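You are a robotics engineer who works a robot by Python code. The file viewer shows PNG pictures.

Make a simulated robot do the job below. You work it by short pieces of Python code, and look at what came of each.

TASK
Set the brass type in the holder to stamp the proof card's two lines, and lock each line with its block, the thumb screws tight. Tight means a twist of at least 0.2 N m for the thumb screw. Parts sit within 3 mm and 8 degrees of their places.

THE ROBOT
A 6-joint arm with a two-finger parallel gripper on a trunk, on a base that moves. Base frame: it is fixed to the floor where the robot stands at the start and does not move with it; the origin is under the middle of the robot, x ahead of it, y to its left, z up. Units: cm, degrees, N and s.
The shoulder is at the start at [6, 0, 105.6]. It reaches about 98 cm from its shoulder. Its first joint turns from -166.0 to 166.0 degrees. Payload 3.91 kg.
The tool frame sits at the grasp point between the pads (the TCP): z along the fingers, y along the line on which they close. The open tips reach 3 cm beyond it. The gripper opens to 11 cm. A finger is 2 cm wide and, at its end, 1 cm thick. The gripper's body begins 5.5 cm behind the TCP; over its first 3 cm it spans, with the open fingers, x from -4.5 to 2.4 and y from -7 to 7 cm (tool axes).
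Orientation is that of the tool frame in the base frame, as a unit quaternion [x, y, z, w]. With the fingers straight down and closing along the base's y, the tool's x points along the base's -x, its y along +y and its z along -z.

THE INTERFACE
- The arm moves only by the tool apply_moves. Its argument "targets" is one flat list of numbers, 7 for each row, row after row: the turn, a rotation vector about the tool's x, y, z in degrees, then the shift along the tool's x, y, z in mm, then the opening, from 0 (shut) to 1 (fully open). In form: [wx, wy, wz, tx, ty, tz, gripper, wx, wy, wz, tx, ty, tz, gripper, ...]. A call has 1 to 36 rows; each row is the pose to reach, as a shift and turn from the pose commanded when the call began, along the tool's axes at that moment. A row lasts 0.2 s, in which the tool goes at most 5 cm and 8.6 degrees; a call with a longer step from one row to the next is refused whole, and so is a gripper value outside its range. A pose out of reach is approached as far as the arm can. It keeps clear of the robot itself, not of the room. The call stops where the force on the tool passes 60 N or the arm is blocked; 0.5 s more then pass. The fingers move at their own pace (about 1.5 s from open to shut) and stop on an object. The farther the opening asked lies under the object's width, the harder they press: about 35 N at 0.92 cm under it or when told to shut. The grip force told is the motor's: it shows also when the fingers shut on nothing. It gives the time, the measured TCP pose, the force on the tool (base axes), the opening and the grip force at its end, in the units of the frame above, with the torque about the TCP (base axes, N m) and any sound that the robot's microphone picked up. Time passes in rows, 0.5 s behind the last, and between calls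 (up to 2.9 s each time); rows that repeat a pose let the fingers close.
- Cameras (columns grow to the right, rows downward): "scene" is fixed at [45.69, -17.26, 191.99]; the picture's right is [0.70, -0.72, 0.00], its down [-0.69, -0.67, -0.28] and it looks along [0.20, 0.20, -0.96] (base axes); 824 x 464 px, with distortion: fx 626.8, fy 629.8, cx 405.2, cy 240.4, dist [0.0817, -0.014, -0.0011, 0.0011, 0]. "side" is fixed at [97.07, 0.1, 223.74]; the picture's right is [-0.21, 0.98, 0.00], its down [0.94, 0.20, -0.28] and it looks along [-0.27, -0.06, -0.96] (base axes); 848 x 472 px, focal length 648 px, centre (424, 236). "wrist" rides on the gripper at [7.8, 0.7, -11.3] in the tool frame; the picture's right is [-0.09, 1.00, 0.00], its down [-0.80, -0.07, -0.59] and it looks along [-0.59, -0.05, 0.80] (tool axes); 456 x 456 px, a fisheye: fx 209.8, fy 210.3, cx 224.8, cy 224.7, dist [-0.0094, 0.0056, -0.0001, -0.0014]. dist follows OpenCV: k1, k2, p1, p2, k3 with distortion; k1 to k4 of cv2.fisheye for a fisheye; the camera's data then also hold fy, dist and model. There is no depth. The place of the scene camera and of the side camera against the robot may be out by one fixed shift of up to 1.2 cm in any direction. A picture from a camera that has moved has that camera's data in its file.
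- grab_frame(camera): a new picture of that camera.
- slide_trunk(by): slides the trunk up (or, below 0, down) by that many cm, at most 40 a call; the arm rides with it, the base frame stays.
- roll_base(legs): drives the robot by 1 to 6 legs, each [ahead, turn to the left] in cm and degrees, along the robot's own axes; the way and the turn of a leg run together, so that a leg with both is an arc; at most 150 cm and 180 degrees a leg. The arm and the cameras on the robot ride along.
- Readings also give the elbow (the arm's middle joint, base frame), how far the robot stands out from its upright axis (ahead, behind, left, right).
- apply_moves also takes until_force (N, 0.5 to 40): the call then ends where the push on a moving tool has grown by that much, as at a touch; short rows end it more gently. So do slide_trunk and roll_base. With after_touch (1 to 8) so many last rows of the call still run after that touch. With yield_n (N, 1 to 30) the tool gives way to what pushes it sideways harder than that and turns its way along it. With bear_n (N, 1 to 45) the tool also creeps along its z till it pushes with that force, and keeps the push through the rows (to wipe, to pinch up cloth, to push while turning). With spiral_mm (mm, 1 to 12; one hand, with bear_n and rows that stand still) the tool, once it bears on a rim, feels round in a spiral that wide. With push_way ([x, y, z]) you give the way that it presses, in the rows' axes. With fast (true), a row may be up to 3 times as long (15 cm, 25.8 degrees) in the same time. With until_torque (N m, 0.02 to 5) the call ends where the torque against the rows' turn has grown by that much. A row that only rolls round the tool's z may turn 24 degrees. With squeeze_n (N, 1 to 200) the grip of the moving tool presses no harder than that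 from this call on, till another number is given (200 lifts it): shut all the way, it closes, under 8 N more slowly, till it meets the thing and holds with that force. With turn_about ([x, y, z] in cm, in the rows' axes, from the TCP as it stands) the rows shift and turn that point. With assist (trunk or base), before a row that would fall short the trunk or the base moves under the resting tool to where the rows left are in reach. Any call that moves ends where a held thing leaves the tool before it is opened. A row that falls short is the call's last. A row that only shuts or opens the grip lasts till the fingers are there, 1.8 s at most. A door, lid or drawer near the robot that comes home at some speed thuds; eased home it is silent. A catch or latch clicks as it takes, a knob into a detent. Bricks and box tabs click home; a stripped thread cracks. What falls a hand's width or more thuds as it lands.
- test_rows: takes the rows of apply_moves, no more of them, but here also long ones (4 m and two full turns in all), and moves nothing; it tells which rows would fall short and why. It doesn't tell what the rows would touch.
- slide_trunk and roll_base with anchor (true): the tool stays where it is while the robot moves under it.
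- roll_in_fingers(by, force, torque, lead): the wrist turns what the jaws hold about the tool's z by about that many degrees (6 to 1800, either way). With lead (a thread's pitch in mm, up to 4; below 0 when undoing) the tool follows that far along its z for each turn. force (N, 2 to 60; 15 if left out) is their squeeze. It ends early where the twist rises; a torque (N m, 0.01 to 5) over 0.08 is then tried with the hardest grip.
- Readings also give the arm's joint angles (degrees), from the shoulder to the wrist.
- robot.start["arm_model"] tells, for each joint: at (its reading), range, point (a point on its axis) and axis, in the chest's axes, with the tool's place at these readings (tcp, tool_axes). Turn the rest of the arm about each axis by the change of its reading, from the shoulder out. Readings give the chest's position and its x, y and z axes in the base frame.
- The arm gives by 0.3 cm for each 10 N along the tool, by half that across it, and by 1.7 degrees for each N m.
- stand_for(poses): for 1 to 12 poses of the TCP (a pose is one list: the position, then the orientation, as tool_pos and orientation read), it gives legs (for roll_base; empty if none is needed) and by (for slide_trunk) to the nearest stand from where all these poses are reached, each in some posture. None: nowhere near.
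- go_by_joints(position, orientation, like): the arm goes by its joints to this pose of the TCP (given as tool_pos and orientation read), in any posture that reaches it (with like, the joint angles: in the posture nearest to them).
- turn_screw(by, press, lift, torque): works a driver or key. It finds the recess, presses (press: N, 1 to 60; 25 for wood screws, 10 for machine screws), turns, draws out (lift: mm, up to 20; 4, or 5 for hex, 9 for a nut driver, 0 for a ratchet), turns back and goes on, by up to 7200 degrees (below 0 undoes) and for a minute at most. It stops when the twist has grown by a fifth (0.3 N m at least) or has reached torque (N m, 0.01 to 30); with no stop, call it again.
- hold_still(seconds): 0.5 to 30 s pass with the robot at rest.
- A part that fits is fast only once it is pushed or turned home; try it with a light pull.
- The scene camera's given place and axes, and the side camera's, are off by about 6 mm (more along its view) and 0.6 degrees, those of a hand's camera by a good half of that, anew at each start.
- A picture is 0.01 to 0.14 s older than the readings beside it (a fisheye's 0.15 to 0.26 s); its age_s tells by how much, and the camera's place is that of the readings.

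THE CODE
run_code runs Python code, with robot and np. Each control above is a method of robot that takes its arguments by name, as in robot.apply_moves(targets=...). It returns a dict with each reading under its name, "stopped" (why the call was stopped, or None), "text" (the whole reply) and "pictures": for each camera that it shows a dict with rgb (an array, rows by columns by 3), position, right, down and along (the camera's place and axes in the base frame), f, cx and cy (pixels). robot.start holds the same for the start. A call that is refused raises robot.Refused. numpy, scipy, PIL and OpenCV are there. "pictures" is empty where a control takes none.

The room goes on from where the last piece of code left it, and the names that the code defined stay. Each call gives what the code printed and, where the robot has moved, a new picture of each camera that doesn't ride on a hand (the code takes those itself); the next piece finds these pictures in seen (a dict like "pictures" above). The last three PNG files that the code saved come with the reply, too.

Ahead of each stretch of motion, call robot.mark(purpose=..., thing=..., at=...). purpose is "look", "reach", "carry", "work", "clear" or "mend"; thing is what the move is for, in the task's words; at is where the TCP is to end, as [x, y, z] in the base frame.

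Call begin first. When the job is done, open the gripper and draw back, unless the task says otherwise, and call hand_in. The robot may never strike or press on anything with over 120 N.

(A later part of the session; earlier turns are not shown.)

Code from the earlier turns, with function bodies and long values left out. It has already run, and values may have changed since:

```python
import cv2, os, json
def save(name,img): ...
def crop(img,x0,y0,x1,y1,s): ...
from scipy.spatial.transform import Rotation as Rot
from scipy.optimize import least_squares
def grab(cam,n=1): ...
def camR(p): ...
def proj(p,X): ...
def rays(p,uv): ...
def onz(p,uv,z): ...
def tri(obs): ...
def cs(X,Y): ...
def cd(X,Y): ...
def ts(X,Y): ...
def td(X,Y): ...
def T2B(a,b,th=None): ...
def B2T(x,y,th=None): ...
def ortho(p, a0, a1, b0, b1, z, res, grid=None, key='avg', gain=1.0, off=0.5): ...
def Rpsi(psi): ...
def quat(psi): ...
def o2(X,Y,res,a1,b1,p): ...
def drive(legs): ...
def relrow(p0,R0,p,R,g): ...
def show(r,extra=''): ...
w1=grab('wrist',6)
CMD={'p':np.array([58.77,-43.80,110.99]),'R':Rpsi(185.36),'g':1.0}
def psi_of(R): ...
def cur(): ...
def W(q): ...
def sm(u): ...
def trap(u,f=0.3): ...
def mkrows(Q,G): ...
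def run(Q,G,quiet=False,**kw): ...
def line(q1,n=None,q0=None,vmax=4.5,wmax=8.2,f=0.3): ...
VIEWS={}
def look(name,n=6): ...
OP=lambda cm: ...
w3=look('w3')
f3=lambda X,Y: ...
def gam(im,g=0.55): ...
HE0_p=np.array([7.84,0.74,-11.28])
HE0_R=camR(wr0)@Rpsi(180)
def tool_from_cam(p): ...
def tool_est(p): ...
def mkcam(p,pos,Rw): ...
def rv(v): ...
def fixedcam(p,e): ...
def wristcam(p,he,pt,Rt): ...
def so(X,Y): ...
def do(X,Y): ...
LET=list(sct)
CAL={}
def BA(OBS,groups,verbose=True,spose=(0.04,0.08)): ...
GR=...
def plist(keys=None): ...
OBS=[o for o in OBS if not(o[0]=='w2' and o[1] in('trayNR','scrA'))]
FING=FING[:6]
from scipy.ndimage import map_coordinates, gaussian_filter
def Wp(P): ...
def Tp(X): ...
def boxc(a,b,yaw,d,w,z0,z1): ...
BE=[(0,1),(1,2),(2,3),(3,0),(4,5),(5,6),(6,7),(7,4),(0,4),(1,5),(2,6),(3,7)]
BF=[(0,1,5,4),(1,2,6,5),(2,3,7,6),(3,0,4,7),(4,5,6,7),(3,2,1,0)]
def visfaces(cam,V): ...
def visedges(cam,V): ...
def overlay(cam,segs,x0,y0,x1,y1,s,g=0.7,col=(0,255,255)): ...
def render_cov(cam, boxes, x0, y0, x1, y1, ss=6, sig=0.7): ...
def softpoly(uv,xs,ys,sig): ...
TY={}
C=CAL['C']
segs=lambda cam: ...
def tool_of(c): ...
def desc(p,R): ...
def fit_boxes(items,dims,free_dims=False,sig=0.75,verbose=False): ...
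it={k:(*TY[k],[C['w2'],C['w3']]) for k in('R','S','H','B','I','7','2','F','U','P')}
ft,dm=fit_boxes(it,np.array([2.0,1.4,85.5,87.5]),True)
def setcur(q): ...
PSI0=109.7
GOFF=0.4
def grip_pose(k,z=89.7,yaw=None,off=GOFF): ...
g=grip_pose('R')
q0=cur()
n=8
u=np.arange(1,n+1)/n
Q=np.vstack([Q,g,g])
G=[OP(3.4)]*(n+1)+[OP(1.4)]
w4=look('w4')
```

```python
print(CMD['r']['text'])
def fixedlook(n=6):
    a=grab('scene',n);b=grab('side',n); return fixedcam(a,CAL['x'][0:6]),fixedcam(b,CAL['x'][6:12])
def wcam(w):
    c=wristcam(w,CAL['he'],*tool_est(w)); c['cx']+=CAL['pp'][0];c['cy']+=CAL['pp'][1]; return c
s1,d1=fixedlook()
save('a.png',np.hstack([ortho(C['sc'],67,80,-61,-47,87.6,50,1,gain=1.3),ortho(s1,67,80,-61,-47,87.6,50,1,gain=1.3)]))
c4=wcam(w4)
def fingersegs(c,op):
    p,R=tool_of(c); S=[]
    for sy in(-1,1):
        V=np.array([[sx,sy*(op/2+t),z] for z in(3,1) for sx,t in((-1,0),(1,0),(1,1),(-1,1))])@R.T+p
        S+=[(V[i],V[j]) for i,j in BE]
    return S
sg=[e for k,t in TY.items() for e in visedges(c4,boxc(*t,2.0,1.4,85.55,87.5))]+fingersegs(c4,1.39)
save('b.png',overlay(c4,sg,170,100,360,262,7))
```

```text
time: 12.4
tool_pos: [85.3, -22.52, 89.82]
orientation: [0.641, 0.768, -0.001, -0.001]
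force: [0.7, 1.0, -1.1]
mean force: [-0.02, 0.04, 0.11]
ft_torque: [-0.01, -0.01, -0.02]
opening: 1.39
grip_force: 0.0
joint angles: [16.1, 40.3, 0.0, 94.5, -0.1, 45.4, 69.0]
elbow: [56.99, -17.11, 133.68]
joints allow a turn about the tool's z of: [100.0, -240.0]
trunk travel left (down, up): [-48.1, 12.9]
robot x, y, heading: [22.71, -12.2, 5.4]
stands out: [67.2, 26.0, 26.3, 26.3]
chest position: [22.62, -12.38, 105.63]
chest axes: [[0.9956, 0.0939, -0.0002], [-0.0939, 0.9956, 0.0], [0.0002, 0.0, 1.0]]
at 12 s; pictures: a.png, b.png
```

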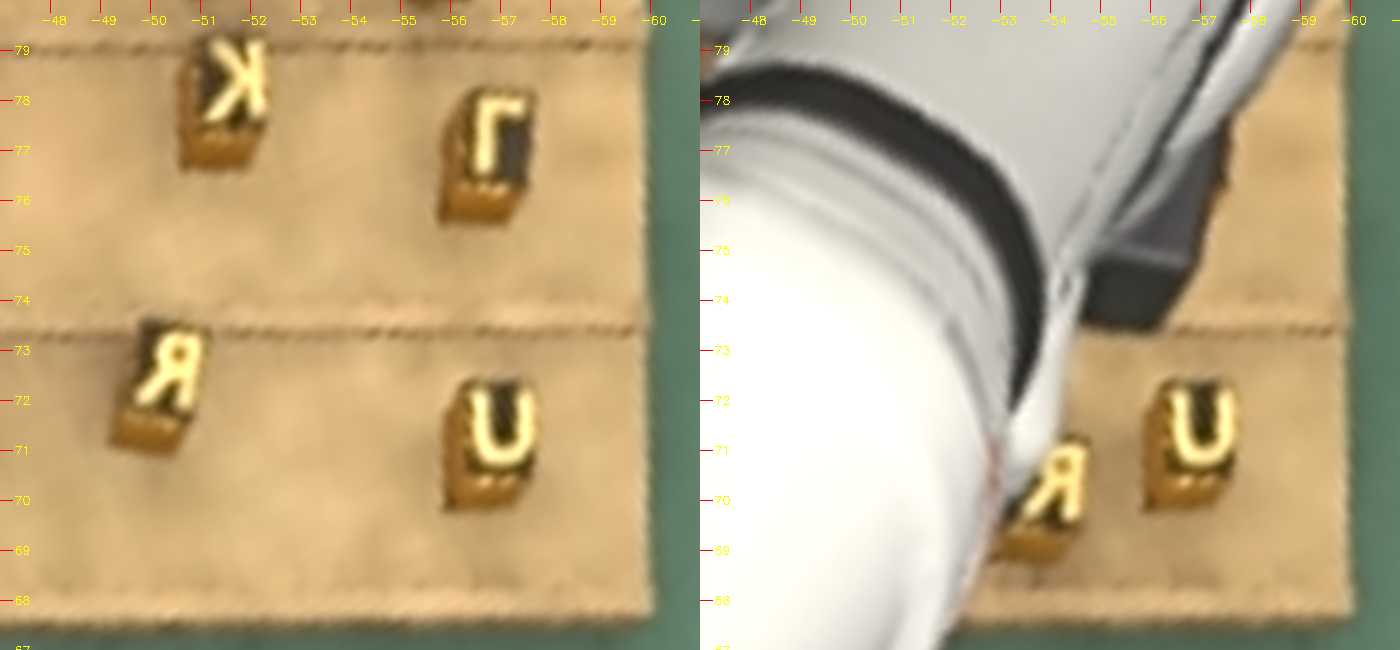

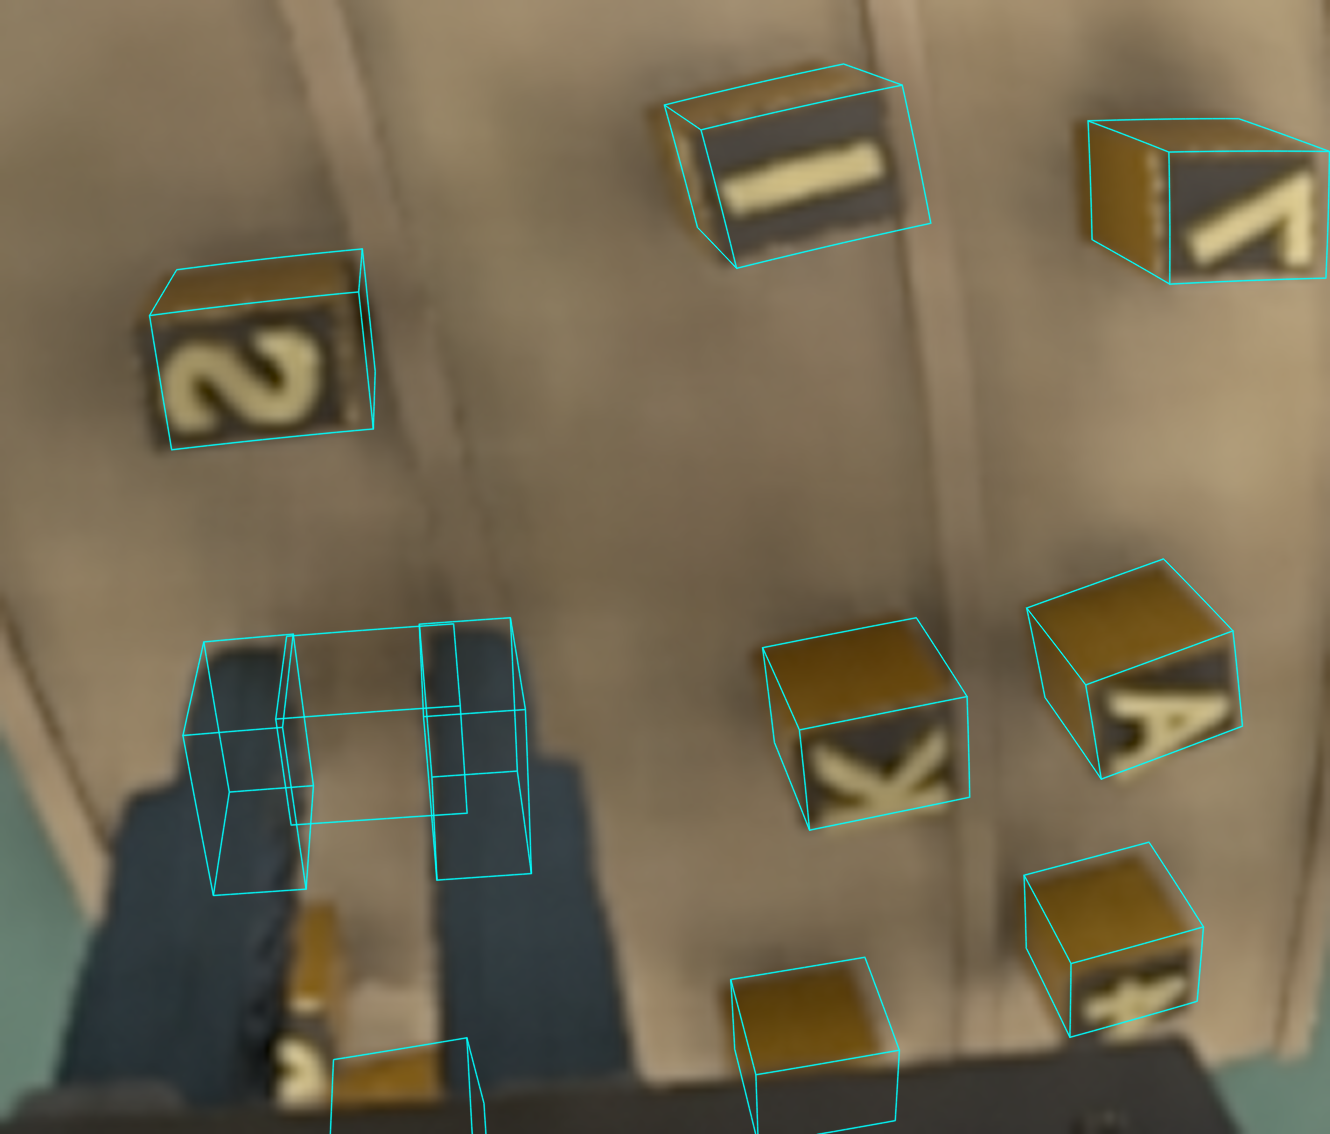

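```python
def lpatch(cam,a,b,z,res=30,ha=1.15,hb=0.9):
    return ortho(cam,a-ha,a+ha,b-hb,b+hb,z,res).astype(np.float32)[...,1]
def match(camA,camB,a,b,z,yaw=0,res=30,S=0.5):
    ha,hb=(0.85,0.62) if abs(yaw)<45 else (0.62,0.85)
    T=lpatch(camA,a,b,z,res,ha,hb); I=lpatch(camB,a,b,z,res,ha+S,hb+S)
    m=cv2.matchTemplate(I,T,cv2.TM_CCOEFF_NORMED); y,x=np.unravel_index(m.argmax(),m.shape); sc=m.max()
    dx=dy=0
    if 0<x<m.shape[1]-1: dx=.5*(m[y,x-1]-m[y,x+1])/(m[y,x-1]-2*m[y,x]+m[y,x+1])
    if 0<y<m.shape[0]-1: dy=.5*(m[y-1,x]-m[y+1,x])/(m[y-1,x]-2*m[y,x]+m[y+1,x])
    return a+S-(y+dy)/res,b+S-(x+dx)/res,sc
def setobs(v,k,uv,sg):
    OBS[:]=[o for o in OBS if not(o[0]==v and o[1]==k)]; OBS.append([v,k,tuple(uv),sg])
ZL=87.61; C=CAL['C']; C['w4']=c4
for k in ['S','H','B','I','7','K','A','P','R','U','2','F','4']:
    a,b=TY[k][:2]; ref='w4' if k in('S','H','B','I','7') else 'w3'
    if ref=='w4': a,b,_=match(C['w3'],c4,a,b,ZL)
    setobs(ref,k,proj(C[ref],Wp([a,b,ZL]))[0]-CAL['pp'],.2)
    out=[]
    for v in('w2','w3','w4','sc','sd'):
        if v==ref or (v=='w4' and k in('R','U','2','F','4')): continue
        a2,b2,s_=match(C[ref],C[v],a,b,ZL); out.append((v,round(a2-a,2),round(b2-b,2),round(float(s_),2)))
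        if s_>0.7: setobs(v,k,proj(C[v],Wp([a2,b2,ZL]))[0]-(CAL['pp'] if v[0]=='w' else 0),.25)
    print(k,[(o[0],float(o[1]),float(o[2]),o[3]) for o in out])
FING+= [(1.39,-1,1,(150+548/9,130+560/9)),(1.39,1,1,(150+733/9,130+538/9))]
OBS.append(['w4','cardBR',f3(1089,666),.7])
BA(OBS,GR); C=CAL['C']; plist(['S','K','R','trayNR','cardBR'])
for v in('w2','w3','w4'):
    w=VIEWS[v];m=w['meas'];c=np.r_[w['cmd'],0,0]
    print(v,'cam',(desc(*tool_from_cam(w))-c).round(2),'meas',(desc(np.array(m['tool_pos']),Rot.from_quat(m['orientation']).as_matrix())-c).round(2),'BA',(desc(*tool_of(C[v]))-c).round(2))
```

```text
S [('w2', 0.35, 0.02, 0.82), ('w3', 0.24, 0.01, 0.96), ('sc', 0.25, -0.06, 0.92), ('sd', 0.26, -0.04, 0.86)]
H [('w2', 0.35, -0.04, 0.86), ('w3', 0.22, -0.1, 0.97), ('sc', 0.22, -0.16, 0.92), ('sd', 0.23, -0.13, 0.92)]
B [('w2', 0.39, -0.03, 0.93), ('w3', 0.27, -0.1, 0.97), ('sc', 0.27, -0.15, 0.9), ('sd', 0.29, -0.12, 0.86)]
I [('w2', 0.27, -0.01, 0.91), ('w3', 0.17, -0.03, 0.97), ('sc', 0.15, -0.09, 0.96), ('sd', 0.15, -0.05, 0.94)]
7 [('w2', 0.28, -0.01, 0.91), ('w3', 0.05, -0.02, 0.97), ('sc', 0.07, -0.08, 0.97), ('sd', 0.03, -0.05, 0.95)]
K [('w2', 0.16, -0.01, 0.92), ('w4', -0.12, -0.1, 0.95), ('sc', -0.0, -0.02, 0.95), ('sd', -0.0, -0.01, 0.94)]
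A [('w2', 0.15, -0.02, 0.95), ('w4', -0.08, -0.1, 0.95), ('sc', -0.02, -0.04, 0.97), ('sd', -0.04, -0.01, 0.93)]
P [('w2', 0.11, 0.11, 0.95), ('w4', -0.29, 0.12, 0.96), ('sc', -0.01, -0.02, 0.95), ('sd', 0.02, 0.0, 0.93)]
R [('w2', 0.11, 0.01, 0.88), ('sc', 0.01, -0.03, 0.96), ('sd', 0.01, -0.01, 0.96)]
U [('w2', 0.08, -0.03, 0.9), ('sc', 0.01, -0.01, 0.9), ('sd', 0.02, 0.01, 0.93)]
2 [('w2', 0.22, 0.11, 0.87), ('sc', 0.04, -0.05, 0.94), ('sd', 0.01, -0.03, 0.94)]
F [('w2', 0.18, 0.08, 0.92), ('sc', 0.01, -0.04, 0.94), ('sd', 0.03, -0.01, 0.9)]
4 [('w2', 0.21, -0.02, 0.91), ('sc', -0.02, 0.02, 0.95), ('sd', -0.04, 0.04, 0.93)]
sc [-0.84 -0.43  1.16 -0.12  0.46 -0.12] sd [-0.09 -0.63 -0.64 -0.24 -0.19  0.14]
he [ 0.481  0.241 -0.181  0.178 -0.048 -0.15 ] +- [0.058 0.037 0.077 0.136 0.142 0.131] fing [0.915 0.077 0.117 0.189]
w1 [-0.001  0.026  0.002  0.039  0.004  0.035]
w2 [-0.012  0.006 -0.004 -0.037  0.005  0.123]
w3 [-0.052 -0.037  0.079  0.008  0.028  0.018]
w4 [ 0.085  0.005 -0.077 -0.006  0.025 -0.119]
sc rms 0.18 []
sd rms 0.17 []
w1 rms 0.66 [('trayNR', [0.6, 1.0]), ('cardBL', [-0.2, -1.1])]
w2 rms 0.21 []
w3 rms 0.12 []
w4 rms 0.1 []
F [[0.02, 0.02], [-0.26, -0.51], [0.16, 0.17], [0.31, 0.87], [0.17, -0.08], [-0.39, -0.25], [0.19, -0.58], [-0.5, 0.34]]
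K [ 78.26 -51.55] 87.82 +- [0.05 0.05 0.09]
R [ 72.55 -50.21] 87.81 +- [0.05 0.05 0.09]
S [ 72.64 -45.6 ] 87.81 +- [0.05 0.05 0.09]
cardBR [ 86.73 -56.58] 85.36 +- [0.11 0.09 0.16]
trayNR [ 68.27 -60.48] 85.77 +- [0.07 0.09 0.14]
w2 cam [ 0.23  0.17 -0.07 -0.09 -0.17  0.07] meas [ 0.15  0.19 -0.03 -0.12 -0.25  0.07] BA [ 0.18  0.19 -0.05  0.02 -0.22  0.04]
w3 cam [0.1  0.28 0.02 0.01 0.01 0.01] meas [ 0.15  0.23  0.01  0.18 -0.1  -0.06] BA [ 0.07  0.23  0.09  0.11 -0.07 -0.01]
w4 cam [-0.15 -0.02  0.07  0.13 -0.28  0.06] meas [ 0.01 -0.05  0.12  0.1  -0.16  0.04] BA [ 0.01 -0.06  0.02 -0.   -0.24  0.06]
at 12 s; pictures: none, as the robot has not moved
```

```python
s1,d1=fixedcam(s1 and grab('scene',6),CAL['x'][0:6]),fixedcam(grab('side',6),CAL['x'][6:12])
ZL=87.8
OBS[:]=[o for o in OBS if True]
for k in LET: TY[k][:2]=B2T(*CAL['X'][k][:2]).tolist()
TY['R']=[70.2,-53.95,-9]
g=grip_pose('R',off=0.3); h=g+[0,0,2.6,0]
robot.mark(purpose='mend',thing='brass type R',at=W(g).tolist())
def blend(parts,n,q0=None):
    """parts: (delta4, u0, u1) overlapped smooth steps"""
    q0=cur() if q0 is None else np.array(q0,float); u=np.arange(1,n+1)/n; Q=np.tile(q0,(n,1))
    for d,u0,u1 in parts: Q+=sm((u-u0)/(u1-u0))[:,None]*np.array(d,float)
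    return Q
d=h-cur()
Q=blend([([0,0,d[2],0],0,.5),([d[0],d[1],0,d[3]],.3,1)],7)
run(Q,OP(3.4)); w5=look('w5'); c5=wcam(w5)
a,b,s_=match(C['w3'],C['w3'],72.55,-50.21,ZL)
ftR,_=fit_boxes({'R':(*TY['R'],[c5])},np.array([1.9,1.34,85.85,87.6])); print(ftR)
sg=visedges(c5,boxc(*ftR['R'],2.0,1.4,85.75,87.68))+[e for k in('U','L','K','S') for e in visedges(c5,boxc(*TY[k],2.0,1.4,85.75,87.68))]
save('a.png',overlay(c5,sg,170,110,330,262,8))
```

```text
t 14.3 ab [ 70.12 -53.9 ] z 92.2 psi 100.71 tilt [-0.22  0.14] F [ 0.2 -0.2] 0.4 T [0.0, 0.05, -0.02] op 3.4 gf 0.0 stop None cmd [ 70.25 -53.65  92.3  100.7 ]
{'R': array([ 70.16879908, -53.98442491,  -6.53962648])}
at 14 s; pictures: scene, side, a.png
```

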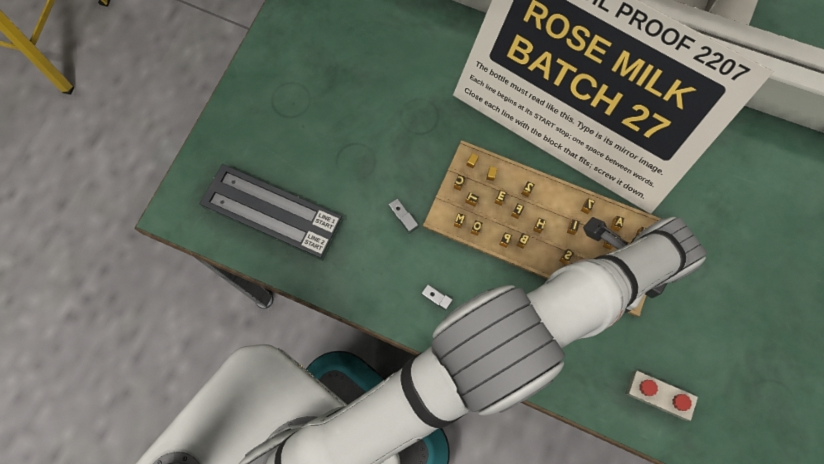

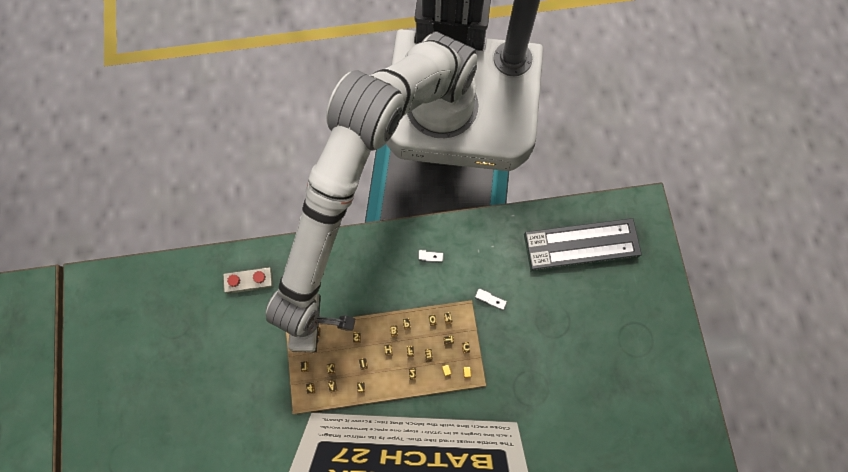

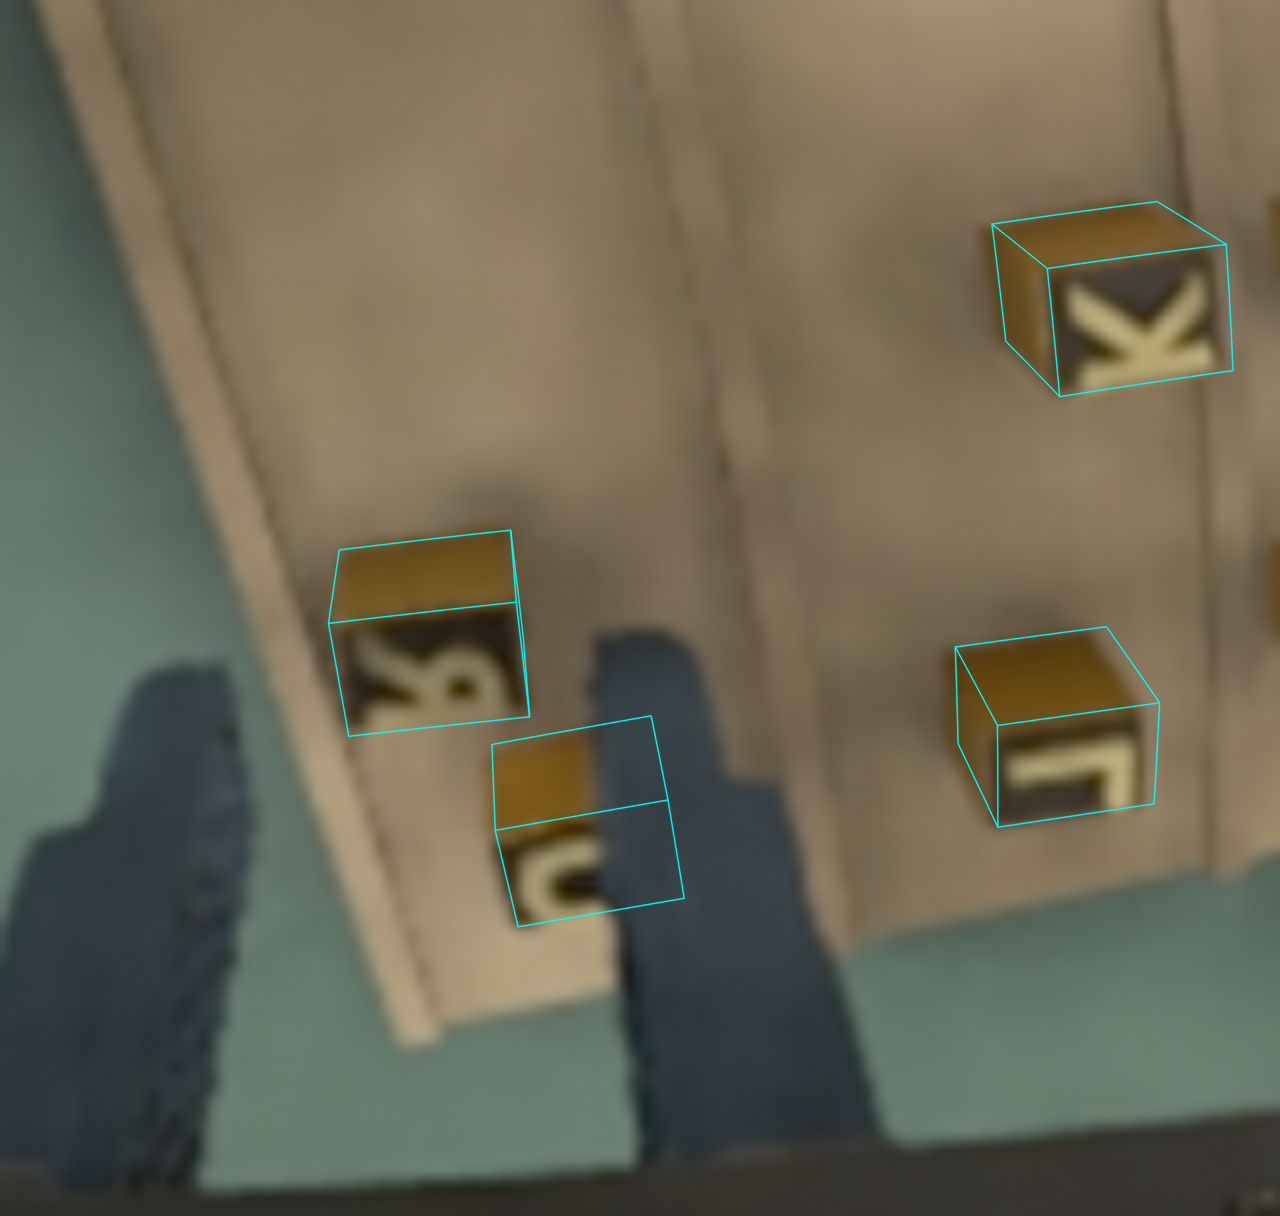

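```python
def est(r=None,w=None):
    r=CMD['r']; return desc(np.array(r['tool_pos']),Rot.from_quat(r['orientation']).as_matrix())[:4]
TY['R']=[70.17,-53.98,-6.5]
g=grip_pose('R',z=89.75,off=0.25)
now=desc(*tool_of(c5))[:4]; print(now,g)
setcur(now)
robot.mark(purpose='mend',thing='brass type R',at=W(g).tolist())
run(line(g,n=5),OP(3.4)); w6=look('w6'); c6=wcam(w6)
ftR,_=fit_boxes({'R':(*TY['R'],[c6])},np.array([1.9,1.34,85.85,87.6])); print(ftR,desc(*tool_of(c6)))
def intool(c,t,z):
    p,R=tool_of(c); return np.r_[R.T@(W([t[0],t[1],z])-p),t[2]+PSI0-psi_of(R)]
rel=intool(c6,ftR['R'],85.75); print('R in tool',rel)
save('a.png',overlay(c6,visedges(c6,boxc(*ftR['R'],2.0,1.4,85.75,87.68)),170,150,290,262,8))
if abs(rel[0]+.25)<.3 and abs(rel[1])<.3:
    run([cur(),cur()],0.0,squeeze_n=7); w7=look('w7')
    save('b.png',gam(crop(w7['avg'],170,150,290,262,8),.7))
```

```text
[ 70.09683566 -53.81868655  92.19267514 100.73956585] [ 70.1983008  -53.73160704  89.75       103.2       ]
t 15.6 ab [ 70.17 -53.75] z 89.85 psi 102.91 tilt [-0.32  0.07] F [-0.5  0.7] -0.2 T [0.0, 0.01, 0.02] op 3.4 gf 0.0 stop None cmd [ 70.2  -53.73  89.75 103.2 ]
{'R': array([ 70.11155806, -54.00871707,  -6.40180488])} [ 70.17536858 -53.71286337  89.84432691 102.9299003   -0.34770605   0.15874592]
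R in tool [-0.30964837 -0.00248109  4.09380333  0.36829482]
t 17.4 ab [ 70.27 -53.68] z 89.82 psi 102.91 tilt [-0.38  0.17] F [ 0.3 -1. ] 0.7 T [-0.02, 0.02, 0.02] op 1.96 gf 6.1 stop None cmd [ 70.2  -53.73  89.75 103.2 ]
at 17 s; pictures: scene, side, a.png, b.png
```

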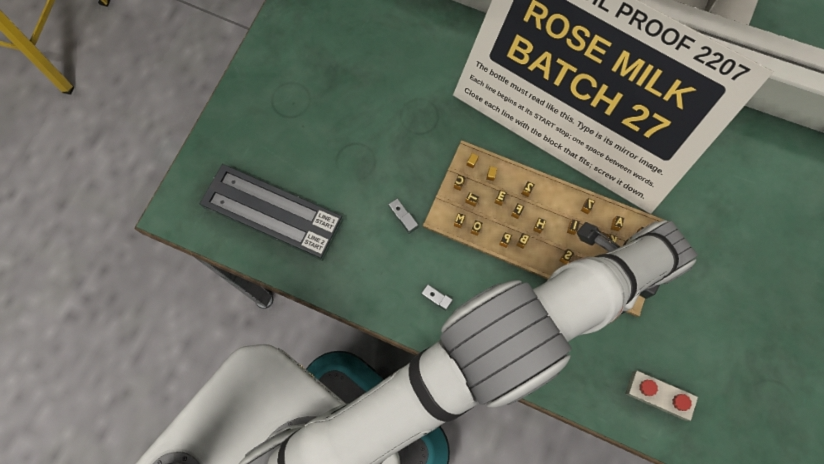

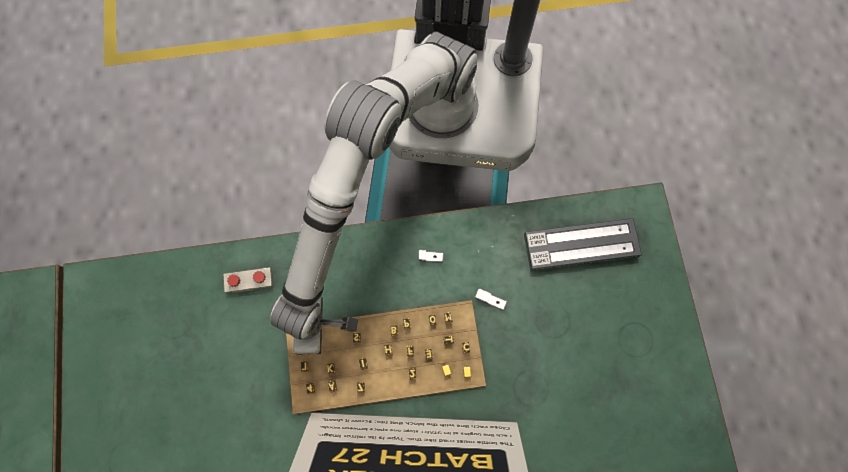

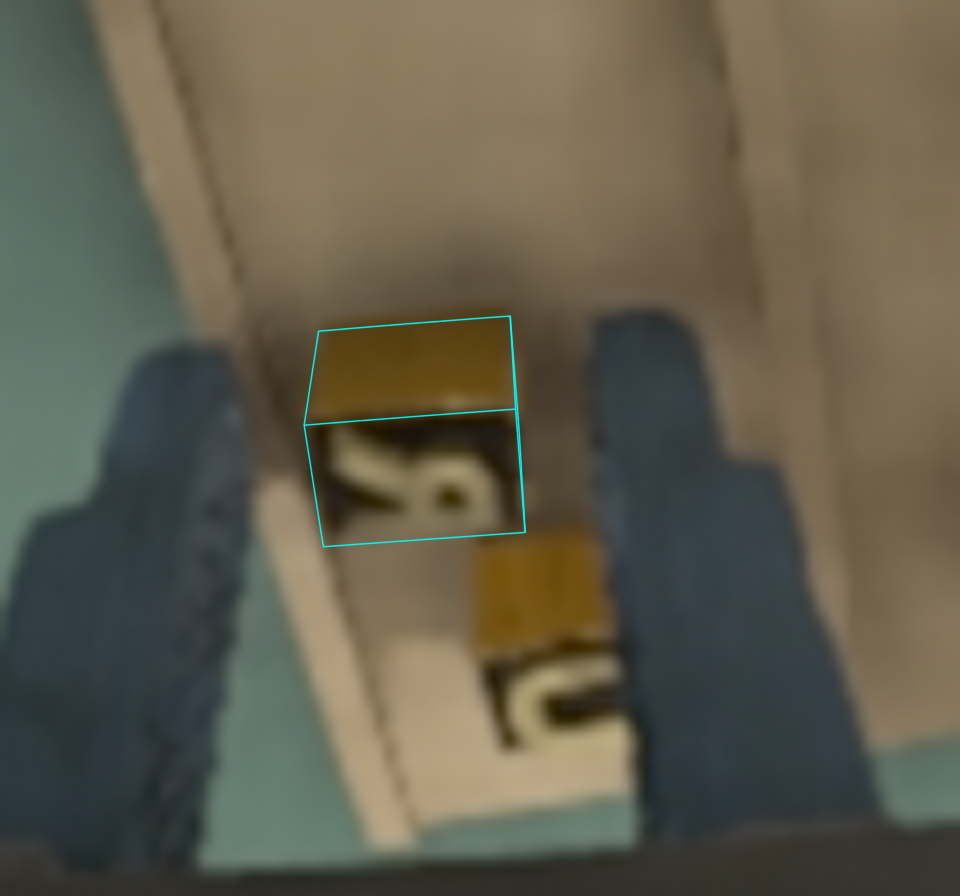

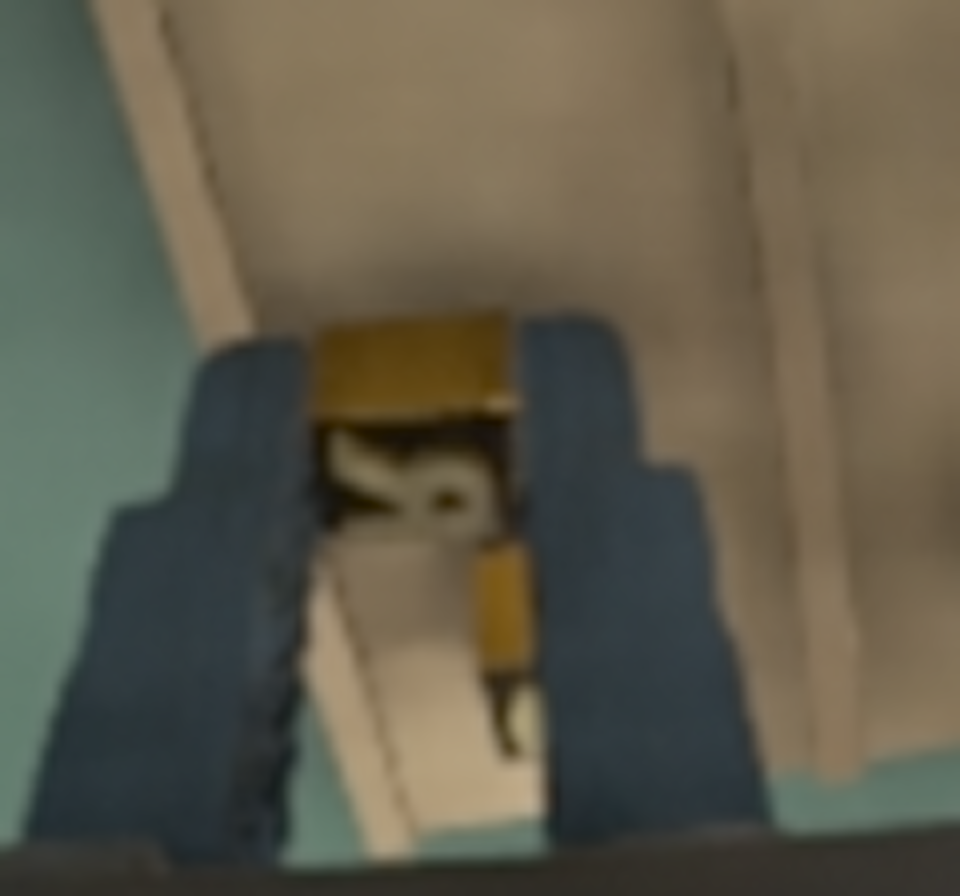

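```python
plist(['l1_farR','l1_nearR','l2_farR','l2_nearR','hole1','hole2','H_farL','H_farR'])
qA=np.array([62.3,-6.5,96.5,109.3]); qB=np.array([61.1,-0.9,92.3,109.7])
robot.mark(purpose='carry',thing='brass type R',at=W([61.1,-1.3,90.4]).tolist())
d=qA-cur()
Q=blend([([0,0,d[2],0],0,.33),([d[0],d[1],0,d[3]],.14,1)],19)
print(np.linalg.norm(np.diff(Q[:,:3],axis=0),axis=1).max())
run(Q,0.0,squeeze_n=15); w8=look('w8')
run(line(qB,n=5),0.0); w9=look('w9')
save('a.png',gam(crop(w8['avg'],110,0,350,265,5),.7));save('b.png',gam(crop(w9['avg'],90,0,330,265,5),.7))
```

```text
H_farL [62.98 17.14] 87.15 +- [0.19 0.25 0.24]
H_farR [63.01 -6.82] 87.15 +- [0.15 0.17 0.24]
hole1 [60.9  14.02] 86.53 +- [0.19 0.25 0.35]
hole2 [56.67 14.01] 86.53 +- [0.19 0.25 0.35]
l1_farR [62.   -2.29] 87.15 +- [0.15 0.18 0.24]
l1_nearR [59.95 -2.32] 87.15 +- [0.15 0.18 0.24]
l2_farR [57.74 -2.29] 87.15 +- [0.16 0.18 0.24]
l2_nearR [55.69 -2.28] 87.15 +- [0.16 0.18 0.24]
4.383372389536956
t 21.7 ab [62.3  -6.44] z 96.64 psi 109.38 tilt [-0.23  0.12] F [-0.8 -0.7] -0.7 T [0.0, -0.01, -0.02] op 1.97 gf 13.2 stop None cmd [ 62.3  -6.5  96.5 109.3]
t 23.2 ab [61.15 -0.94] z 92.62 psi 109.38 tilt [-0.23  0.12] F [ 0.  -0.2] -0.9 T [0.01, 0.01, 0.01] op 1.97 gf 12.7 stop None cmd [ 61.1  -0.9  92.3 109.7]
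at 23 s; pictures: scene, side, a.png, b.png
```

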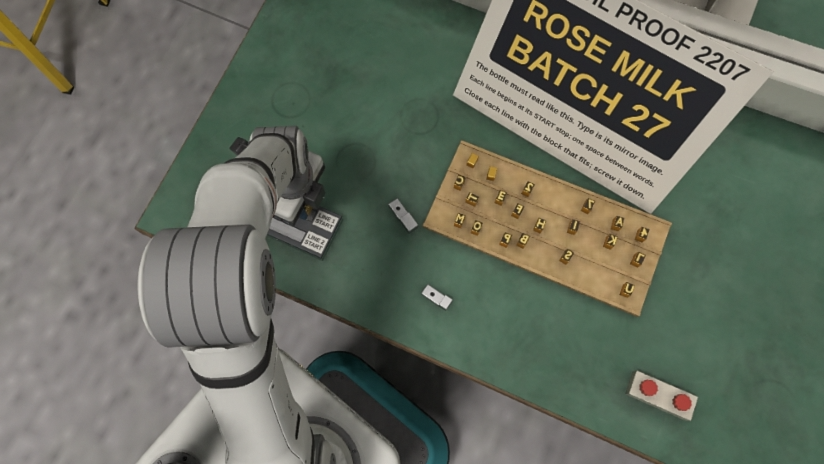

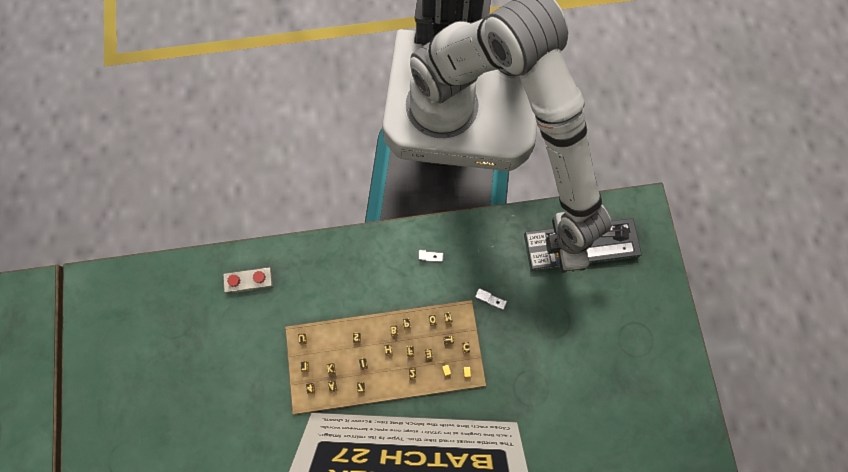

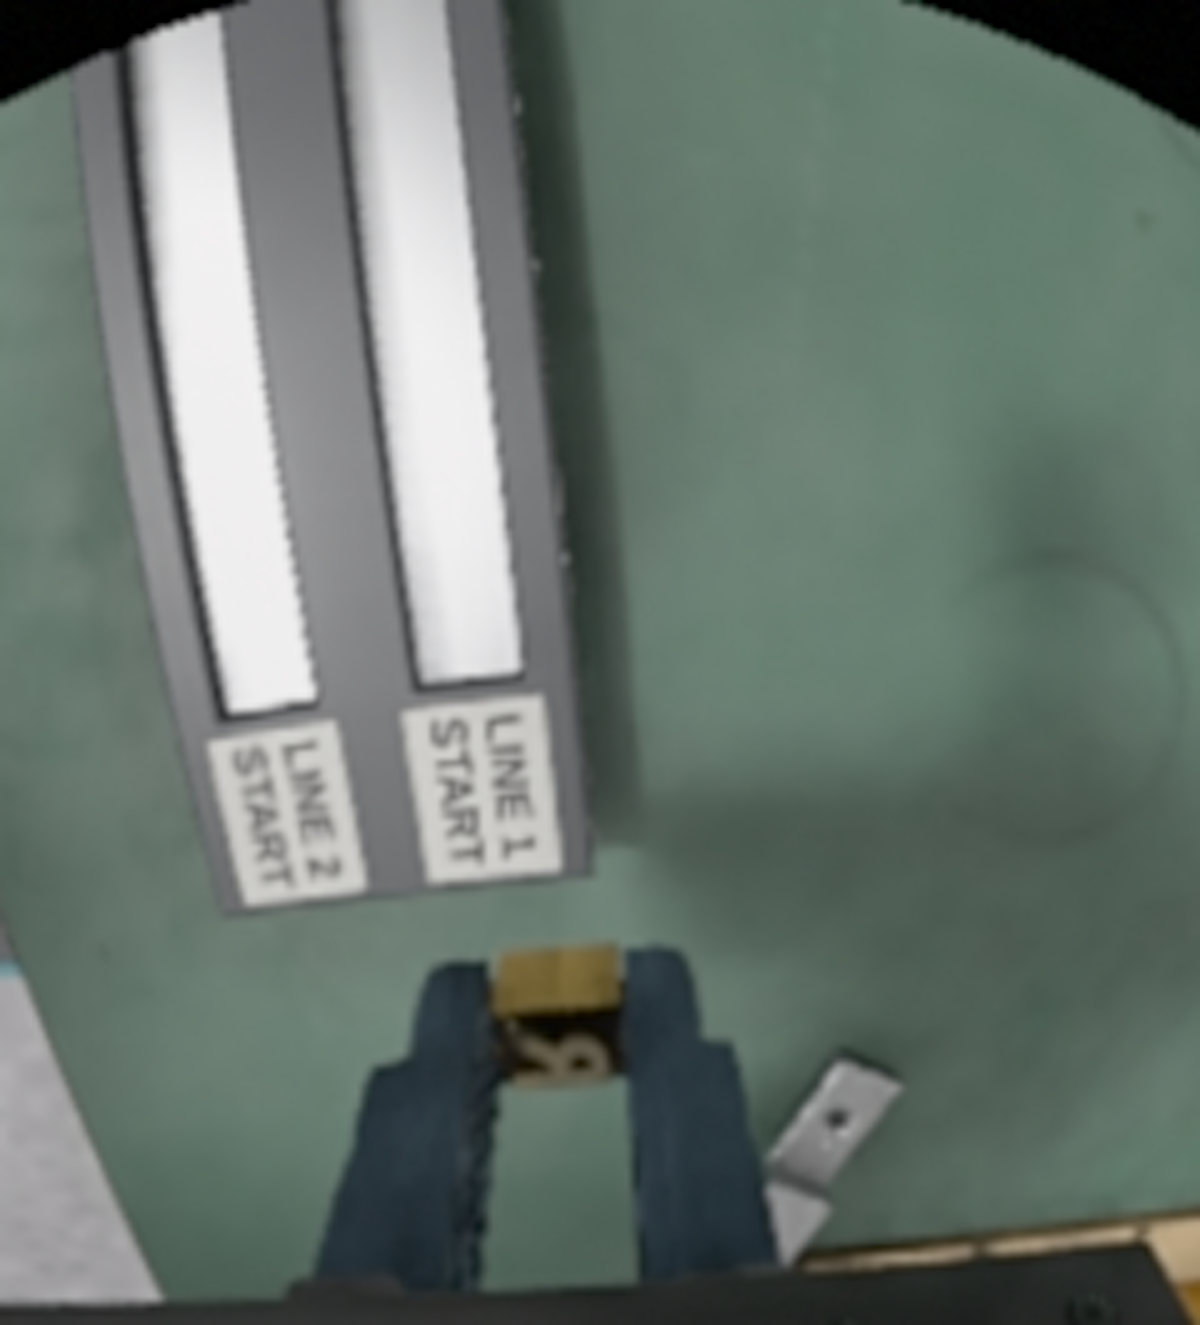

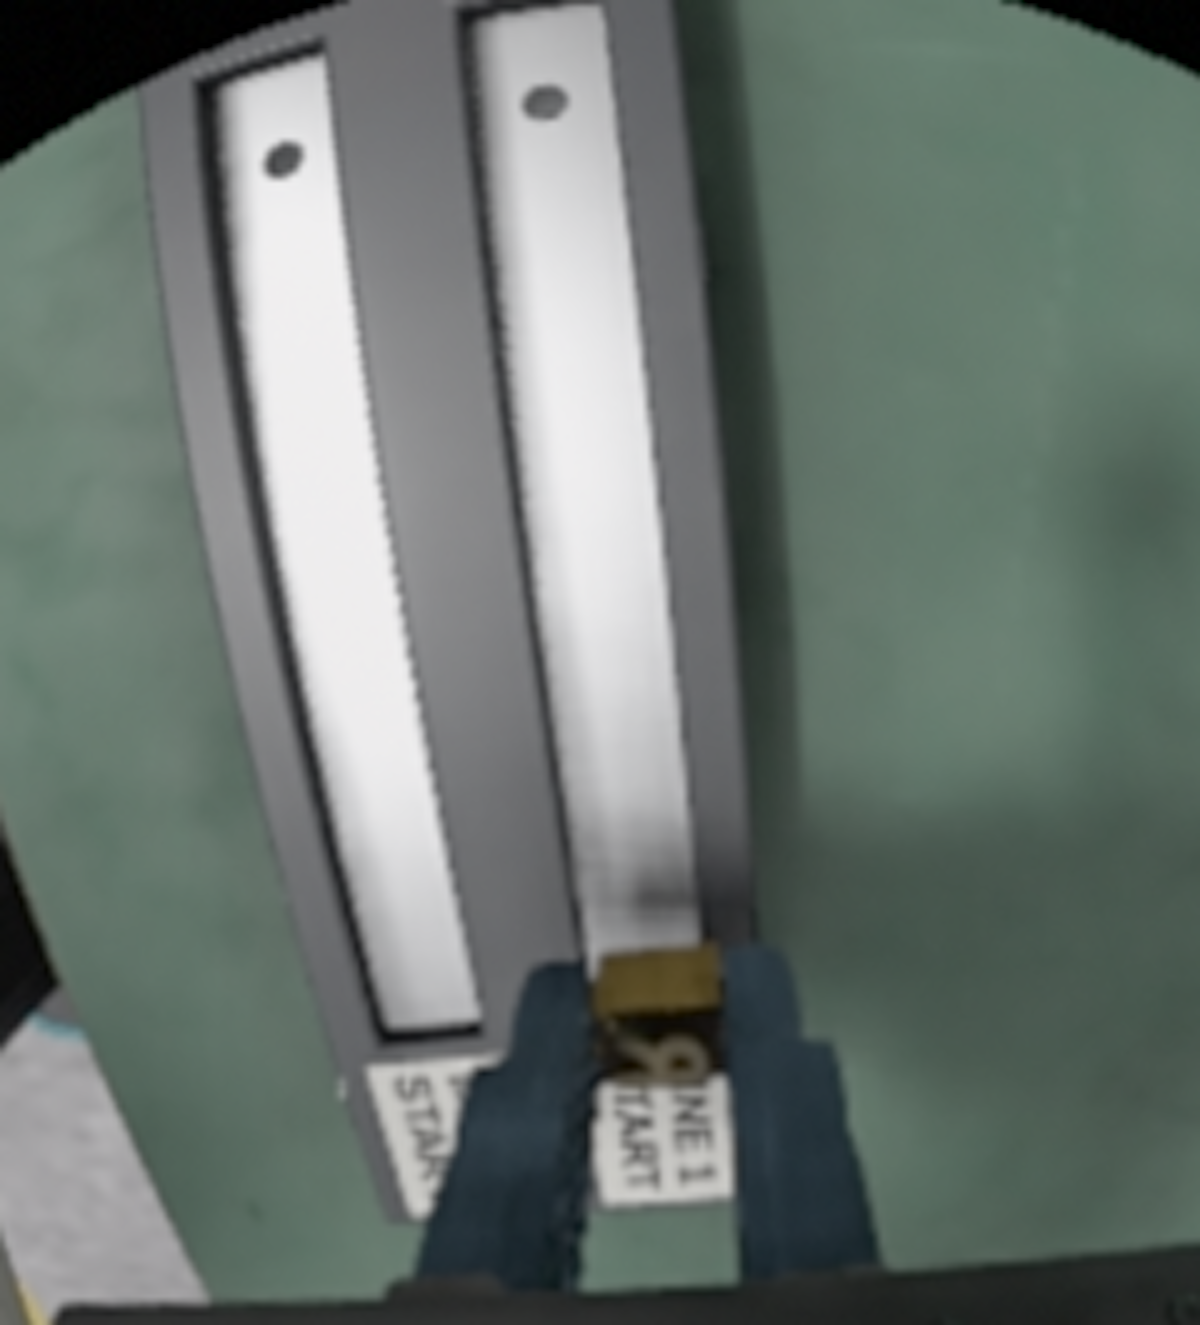

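```python
HP=dict(a=58.85,b=-2.3,yaw=0.,zt=87.15,dep=0.7,s=2.13,hw=1.07,L=18.3,ow=4.15,v0=-4.5,lv0=-0.3,lv1=-4.2,lw=1.5,hv=16.33,hr=0.35,bias=0.)
def HW(h,P):
    P=np.atleast_2d(np.array(P,float)); c,s=np.cos(np.radians(h['yaw'])),np.sin(np.radians(h['yaw']))
    return Wp(np.c_[h['a']+c*P[:,0]-s*P[:,1],h['b']+s*P[:,0]+c*P[:,1],h['zt']+P[:,2]])
def holder_edges(h):
    """name: (points, normal toward the brighter side) in holder coordinates"""
    E={}; t=np.linspace(0,1,40)[:,None]; t2=np.linspace(0,1,7)[:,None]; t3=np.linspace(0,1,10)[:,None]
    def seg(n,A,B,N,tt): 
        P=np.array(A,float)+tt*(np.array(B,float)-np.array(A,float)); E[n]=(P,np.tile(np.array(N,float),(len(P),1)))
    for li,sg in((1,1),(2,-1)):
        u=sg*h['s'];hw=h['hw'];d=-h['dep']
        seg('far%d'%li,(u+hw,.5,0),(u+hw,h['L']-.8,0),(-1,0,0),t)
        seg('nearfloor%d'%li,(u-hw,.5,d),(u-hw,h['L']-.8,d),(1,0,0),t)
        seg('neartop%d'%li,(u-hw,.5,0),(u-hw,h['L']-.8,0),(-1,0,0),t)
        seg('startfloor%d'%li,(u-hw+.3,0,d),(u+hw-.5,0,d),(0,1,0),t2)
        seg('endfloor%d'%li,(u-hw+.3,h['L'],d),(u+hw-.5,h['L'],d),(0,-1,0),t2)
        seg('labL%d'%li,(u-h['lw']+.3,h['lv0'],0),(u+h['lw']-.3,h['lv0'],0),(0,-1,0),t3)
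        seg('labR%d'%li,(u-h['lw']+.3,h['lv1'],0),(u+h['lw']-.3,h['lv1'],0),(0,1,0),t3)
        seg('labN%d'%li,(u-h['lw'],h['lv0']-.3,0),(u-h['lw'],h['lv1']+.3,0),(1,0,0),t3)
        seg('labF%d'%li,(u+h['lw'],h['lv0']-.3,0),(u+h['lw'],h['lv1']+.3,0),(-1,0,0),t3)
        an=np.arange(16)*np.pi/8; N=np.c_[np.cos(an),np.sin(an),0*an]; E['hole%d'%li]=(np.array([u,h['hv'],d])+h['hr']*N,N)
    return E
def handmask(cam,op,held=True):
    m=np.zeros((456,456),np.uint8); p,R=tool_of(cam)
    parts=[[[sx,sy*(op/2+t),z] for sx in(-1.05,1.05) for t in(0,1.05) for z in(3.05,-5)] for sy in(-1,1)]+[[[sx,sy*(op/2+t),z] for sx in(-1.05,1.05) for t in(0,1.75) for z in(.3,-5)] for sy in(-1,1)]
    if held is True: parts.append([[sx,sy,z] for sx in(-1.25,.6) for sy in(-1,1) for z in(1.8,4.2)])
    elif held is not None and held is not False: parts.append(held)
    for P in parts:
        uv=proj(cam,np.array(P)@R.T+p); cv2.fillConvexPoly(m,cv2.convexHull(uv.astype(np.int32)),1)
    m[246:]=1; ys,xs=np.mgrid[:456,:456]; m[np.hypot(xs-225,ys-225)>227]=1; m[:1]=1
    return cv2.dilate(m,np.ones((5,5),np.uint8))
def find_edges(cam,Pw,Nw,Tw,rng=2.5,mask=None,mingrad=6,img=None):
    if img is None: img=cam['avg'].mean(2)
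    uv=proj(cam,Pw); tt=proj(cam,Pw+.02*Tw)-uv; tt/=np.linalg.norm(tt,axis=1)[:,None]; n=np.c_[-tt[:,1],tt[:,0]]
    sg=np.sign(((proj(cam,Pw+.02*Nw)-uv)*n).sum(1)); n*=sg[:,None]
    s=np.arange(-rng-.5,rng+.51,.1); prof=0
    for o in(-.7,0,.7):
        q=uv[:,None]+s[None,:,None]*n[:,None]+o*tt[:,None]; prof=prof+map_coordinates(img,[q[...,1]-.5,q[...,0]-.5],order=3,mode='nearest')/3
    g=prof[:,10:]-prof[:,:-10]; sc=s[5:-5]; i=g.argmax(1); ok=(i>0)&(i<len(sc)-1)&(g.max(1)>mingrad)
    i=np.clip(i,1,len(sc)-2); r=np.arange(len(i)); den=g[r,i-1]-2*g[r,i]+g[r,i+1]
    off=sc[i]+.05*(g[r,i-1]-g[r,i+1])/np.where(np.abs(den)<1e-9,1,den)
    Hh,Ww=img.shape; ok&=(uv[:,0]>2)&(uv[:,0]<Ww-2)&(uv[:,1]>2)&(uv[:,1]<Hh-2)
    if mask is not None: ok&=mask[np.clip(uv[:,1].astype(int),0,Hh-1),np.clip(uv[:,0].astype(int),0,Ww-1)]==0
    return uv+off[:,None]*n,n,ok
def holder_meas(cam,h,mask,rng,keys=None,img=None):
    M={}
    for k,(P,N) in holder_edges(h).items():
        if keys is not None and k not in keys: continue
        Pw=HW(h,P); Nw=HW(h,P+N)-Pw; Tw=np.cross(Nw,[0,0,1.])
        uv,n,ok=find_edges(cam,Pw,Nw,Tw,rng,mask,img=img)
        if ok.sum()>=3: M[k]=(uv,n,ok)
    return M
def hsegs(h):
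    S=[]
    for k,(P,N) in holder_edges(h).items():
        Pw=HW(h,P)
        S+=[(Pw[i],Pw[(i+1)%16]) for i in range(16)] if k.startswith('hole') else [(Pw[0],Pw[-1])]
    return S
c8,c9=wcam(w8),wcam(w9)
print(desc(*tool_of(c8)),desc(*tool_of(c9)))
save('a.png',overlay(c8,hsegs(HP),110,0,300,200,6));save('b.png',overlay(c9,hsegs(HP),90,0,280,250,5))
```

```text
[ 62.33351579  -6.37838825  96.62539014 109.39950417  -0.26577269   0.07397871] [ 61.17424557  -0.87140305  92.55555858 109.43321023  -0.23952109   0.10640591]
at 23 s; pictures: a.png, b.png
```

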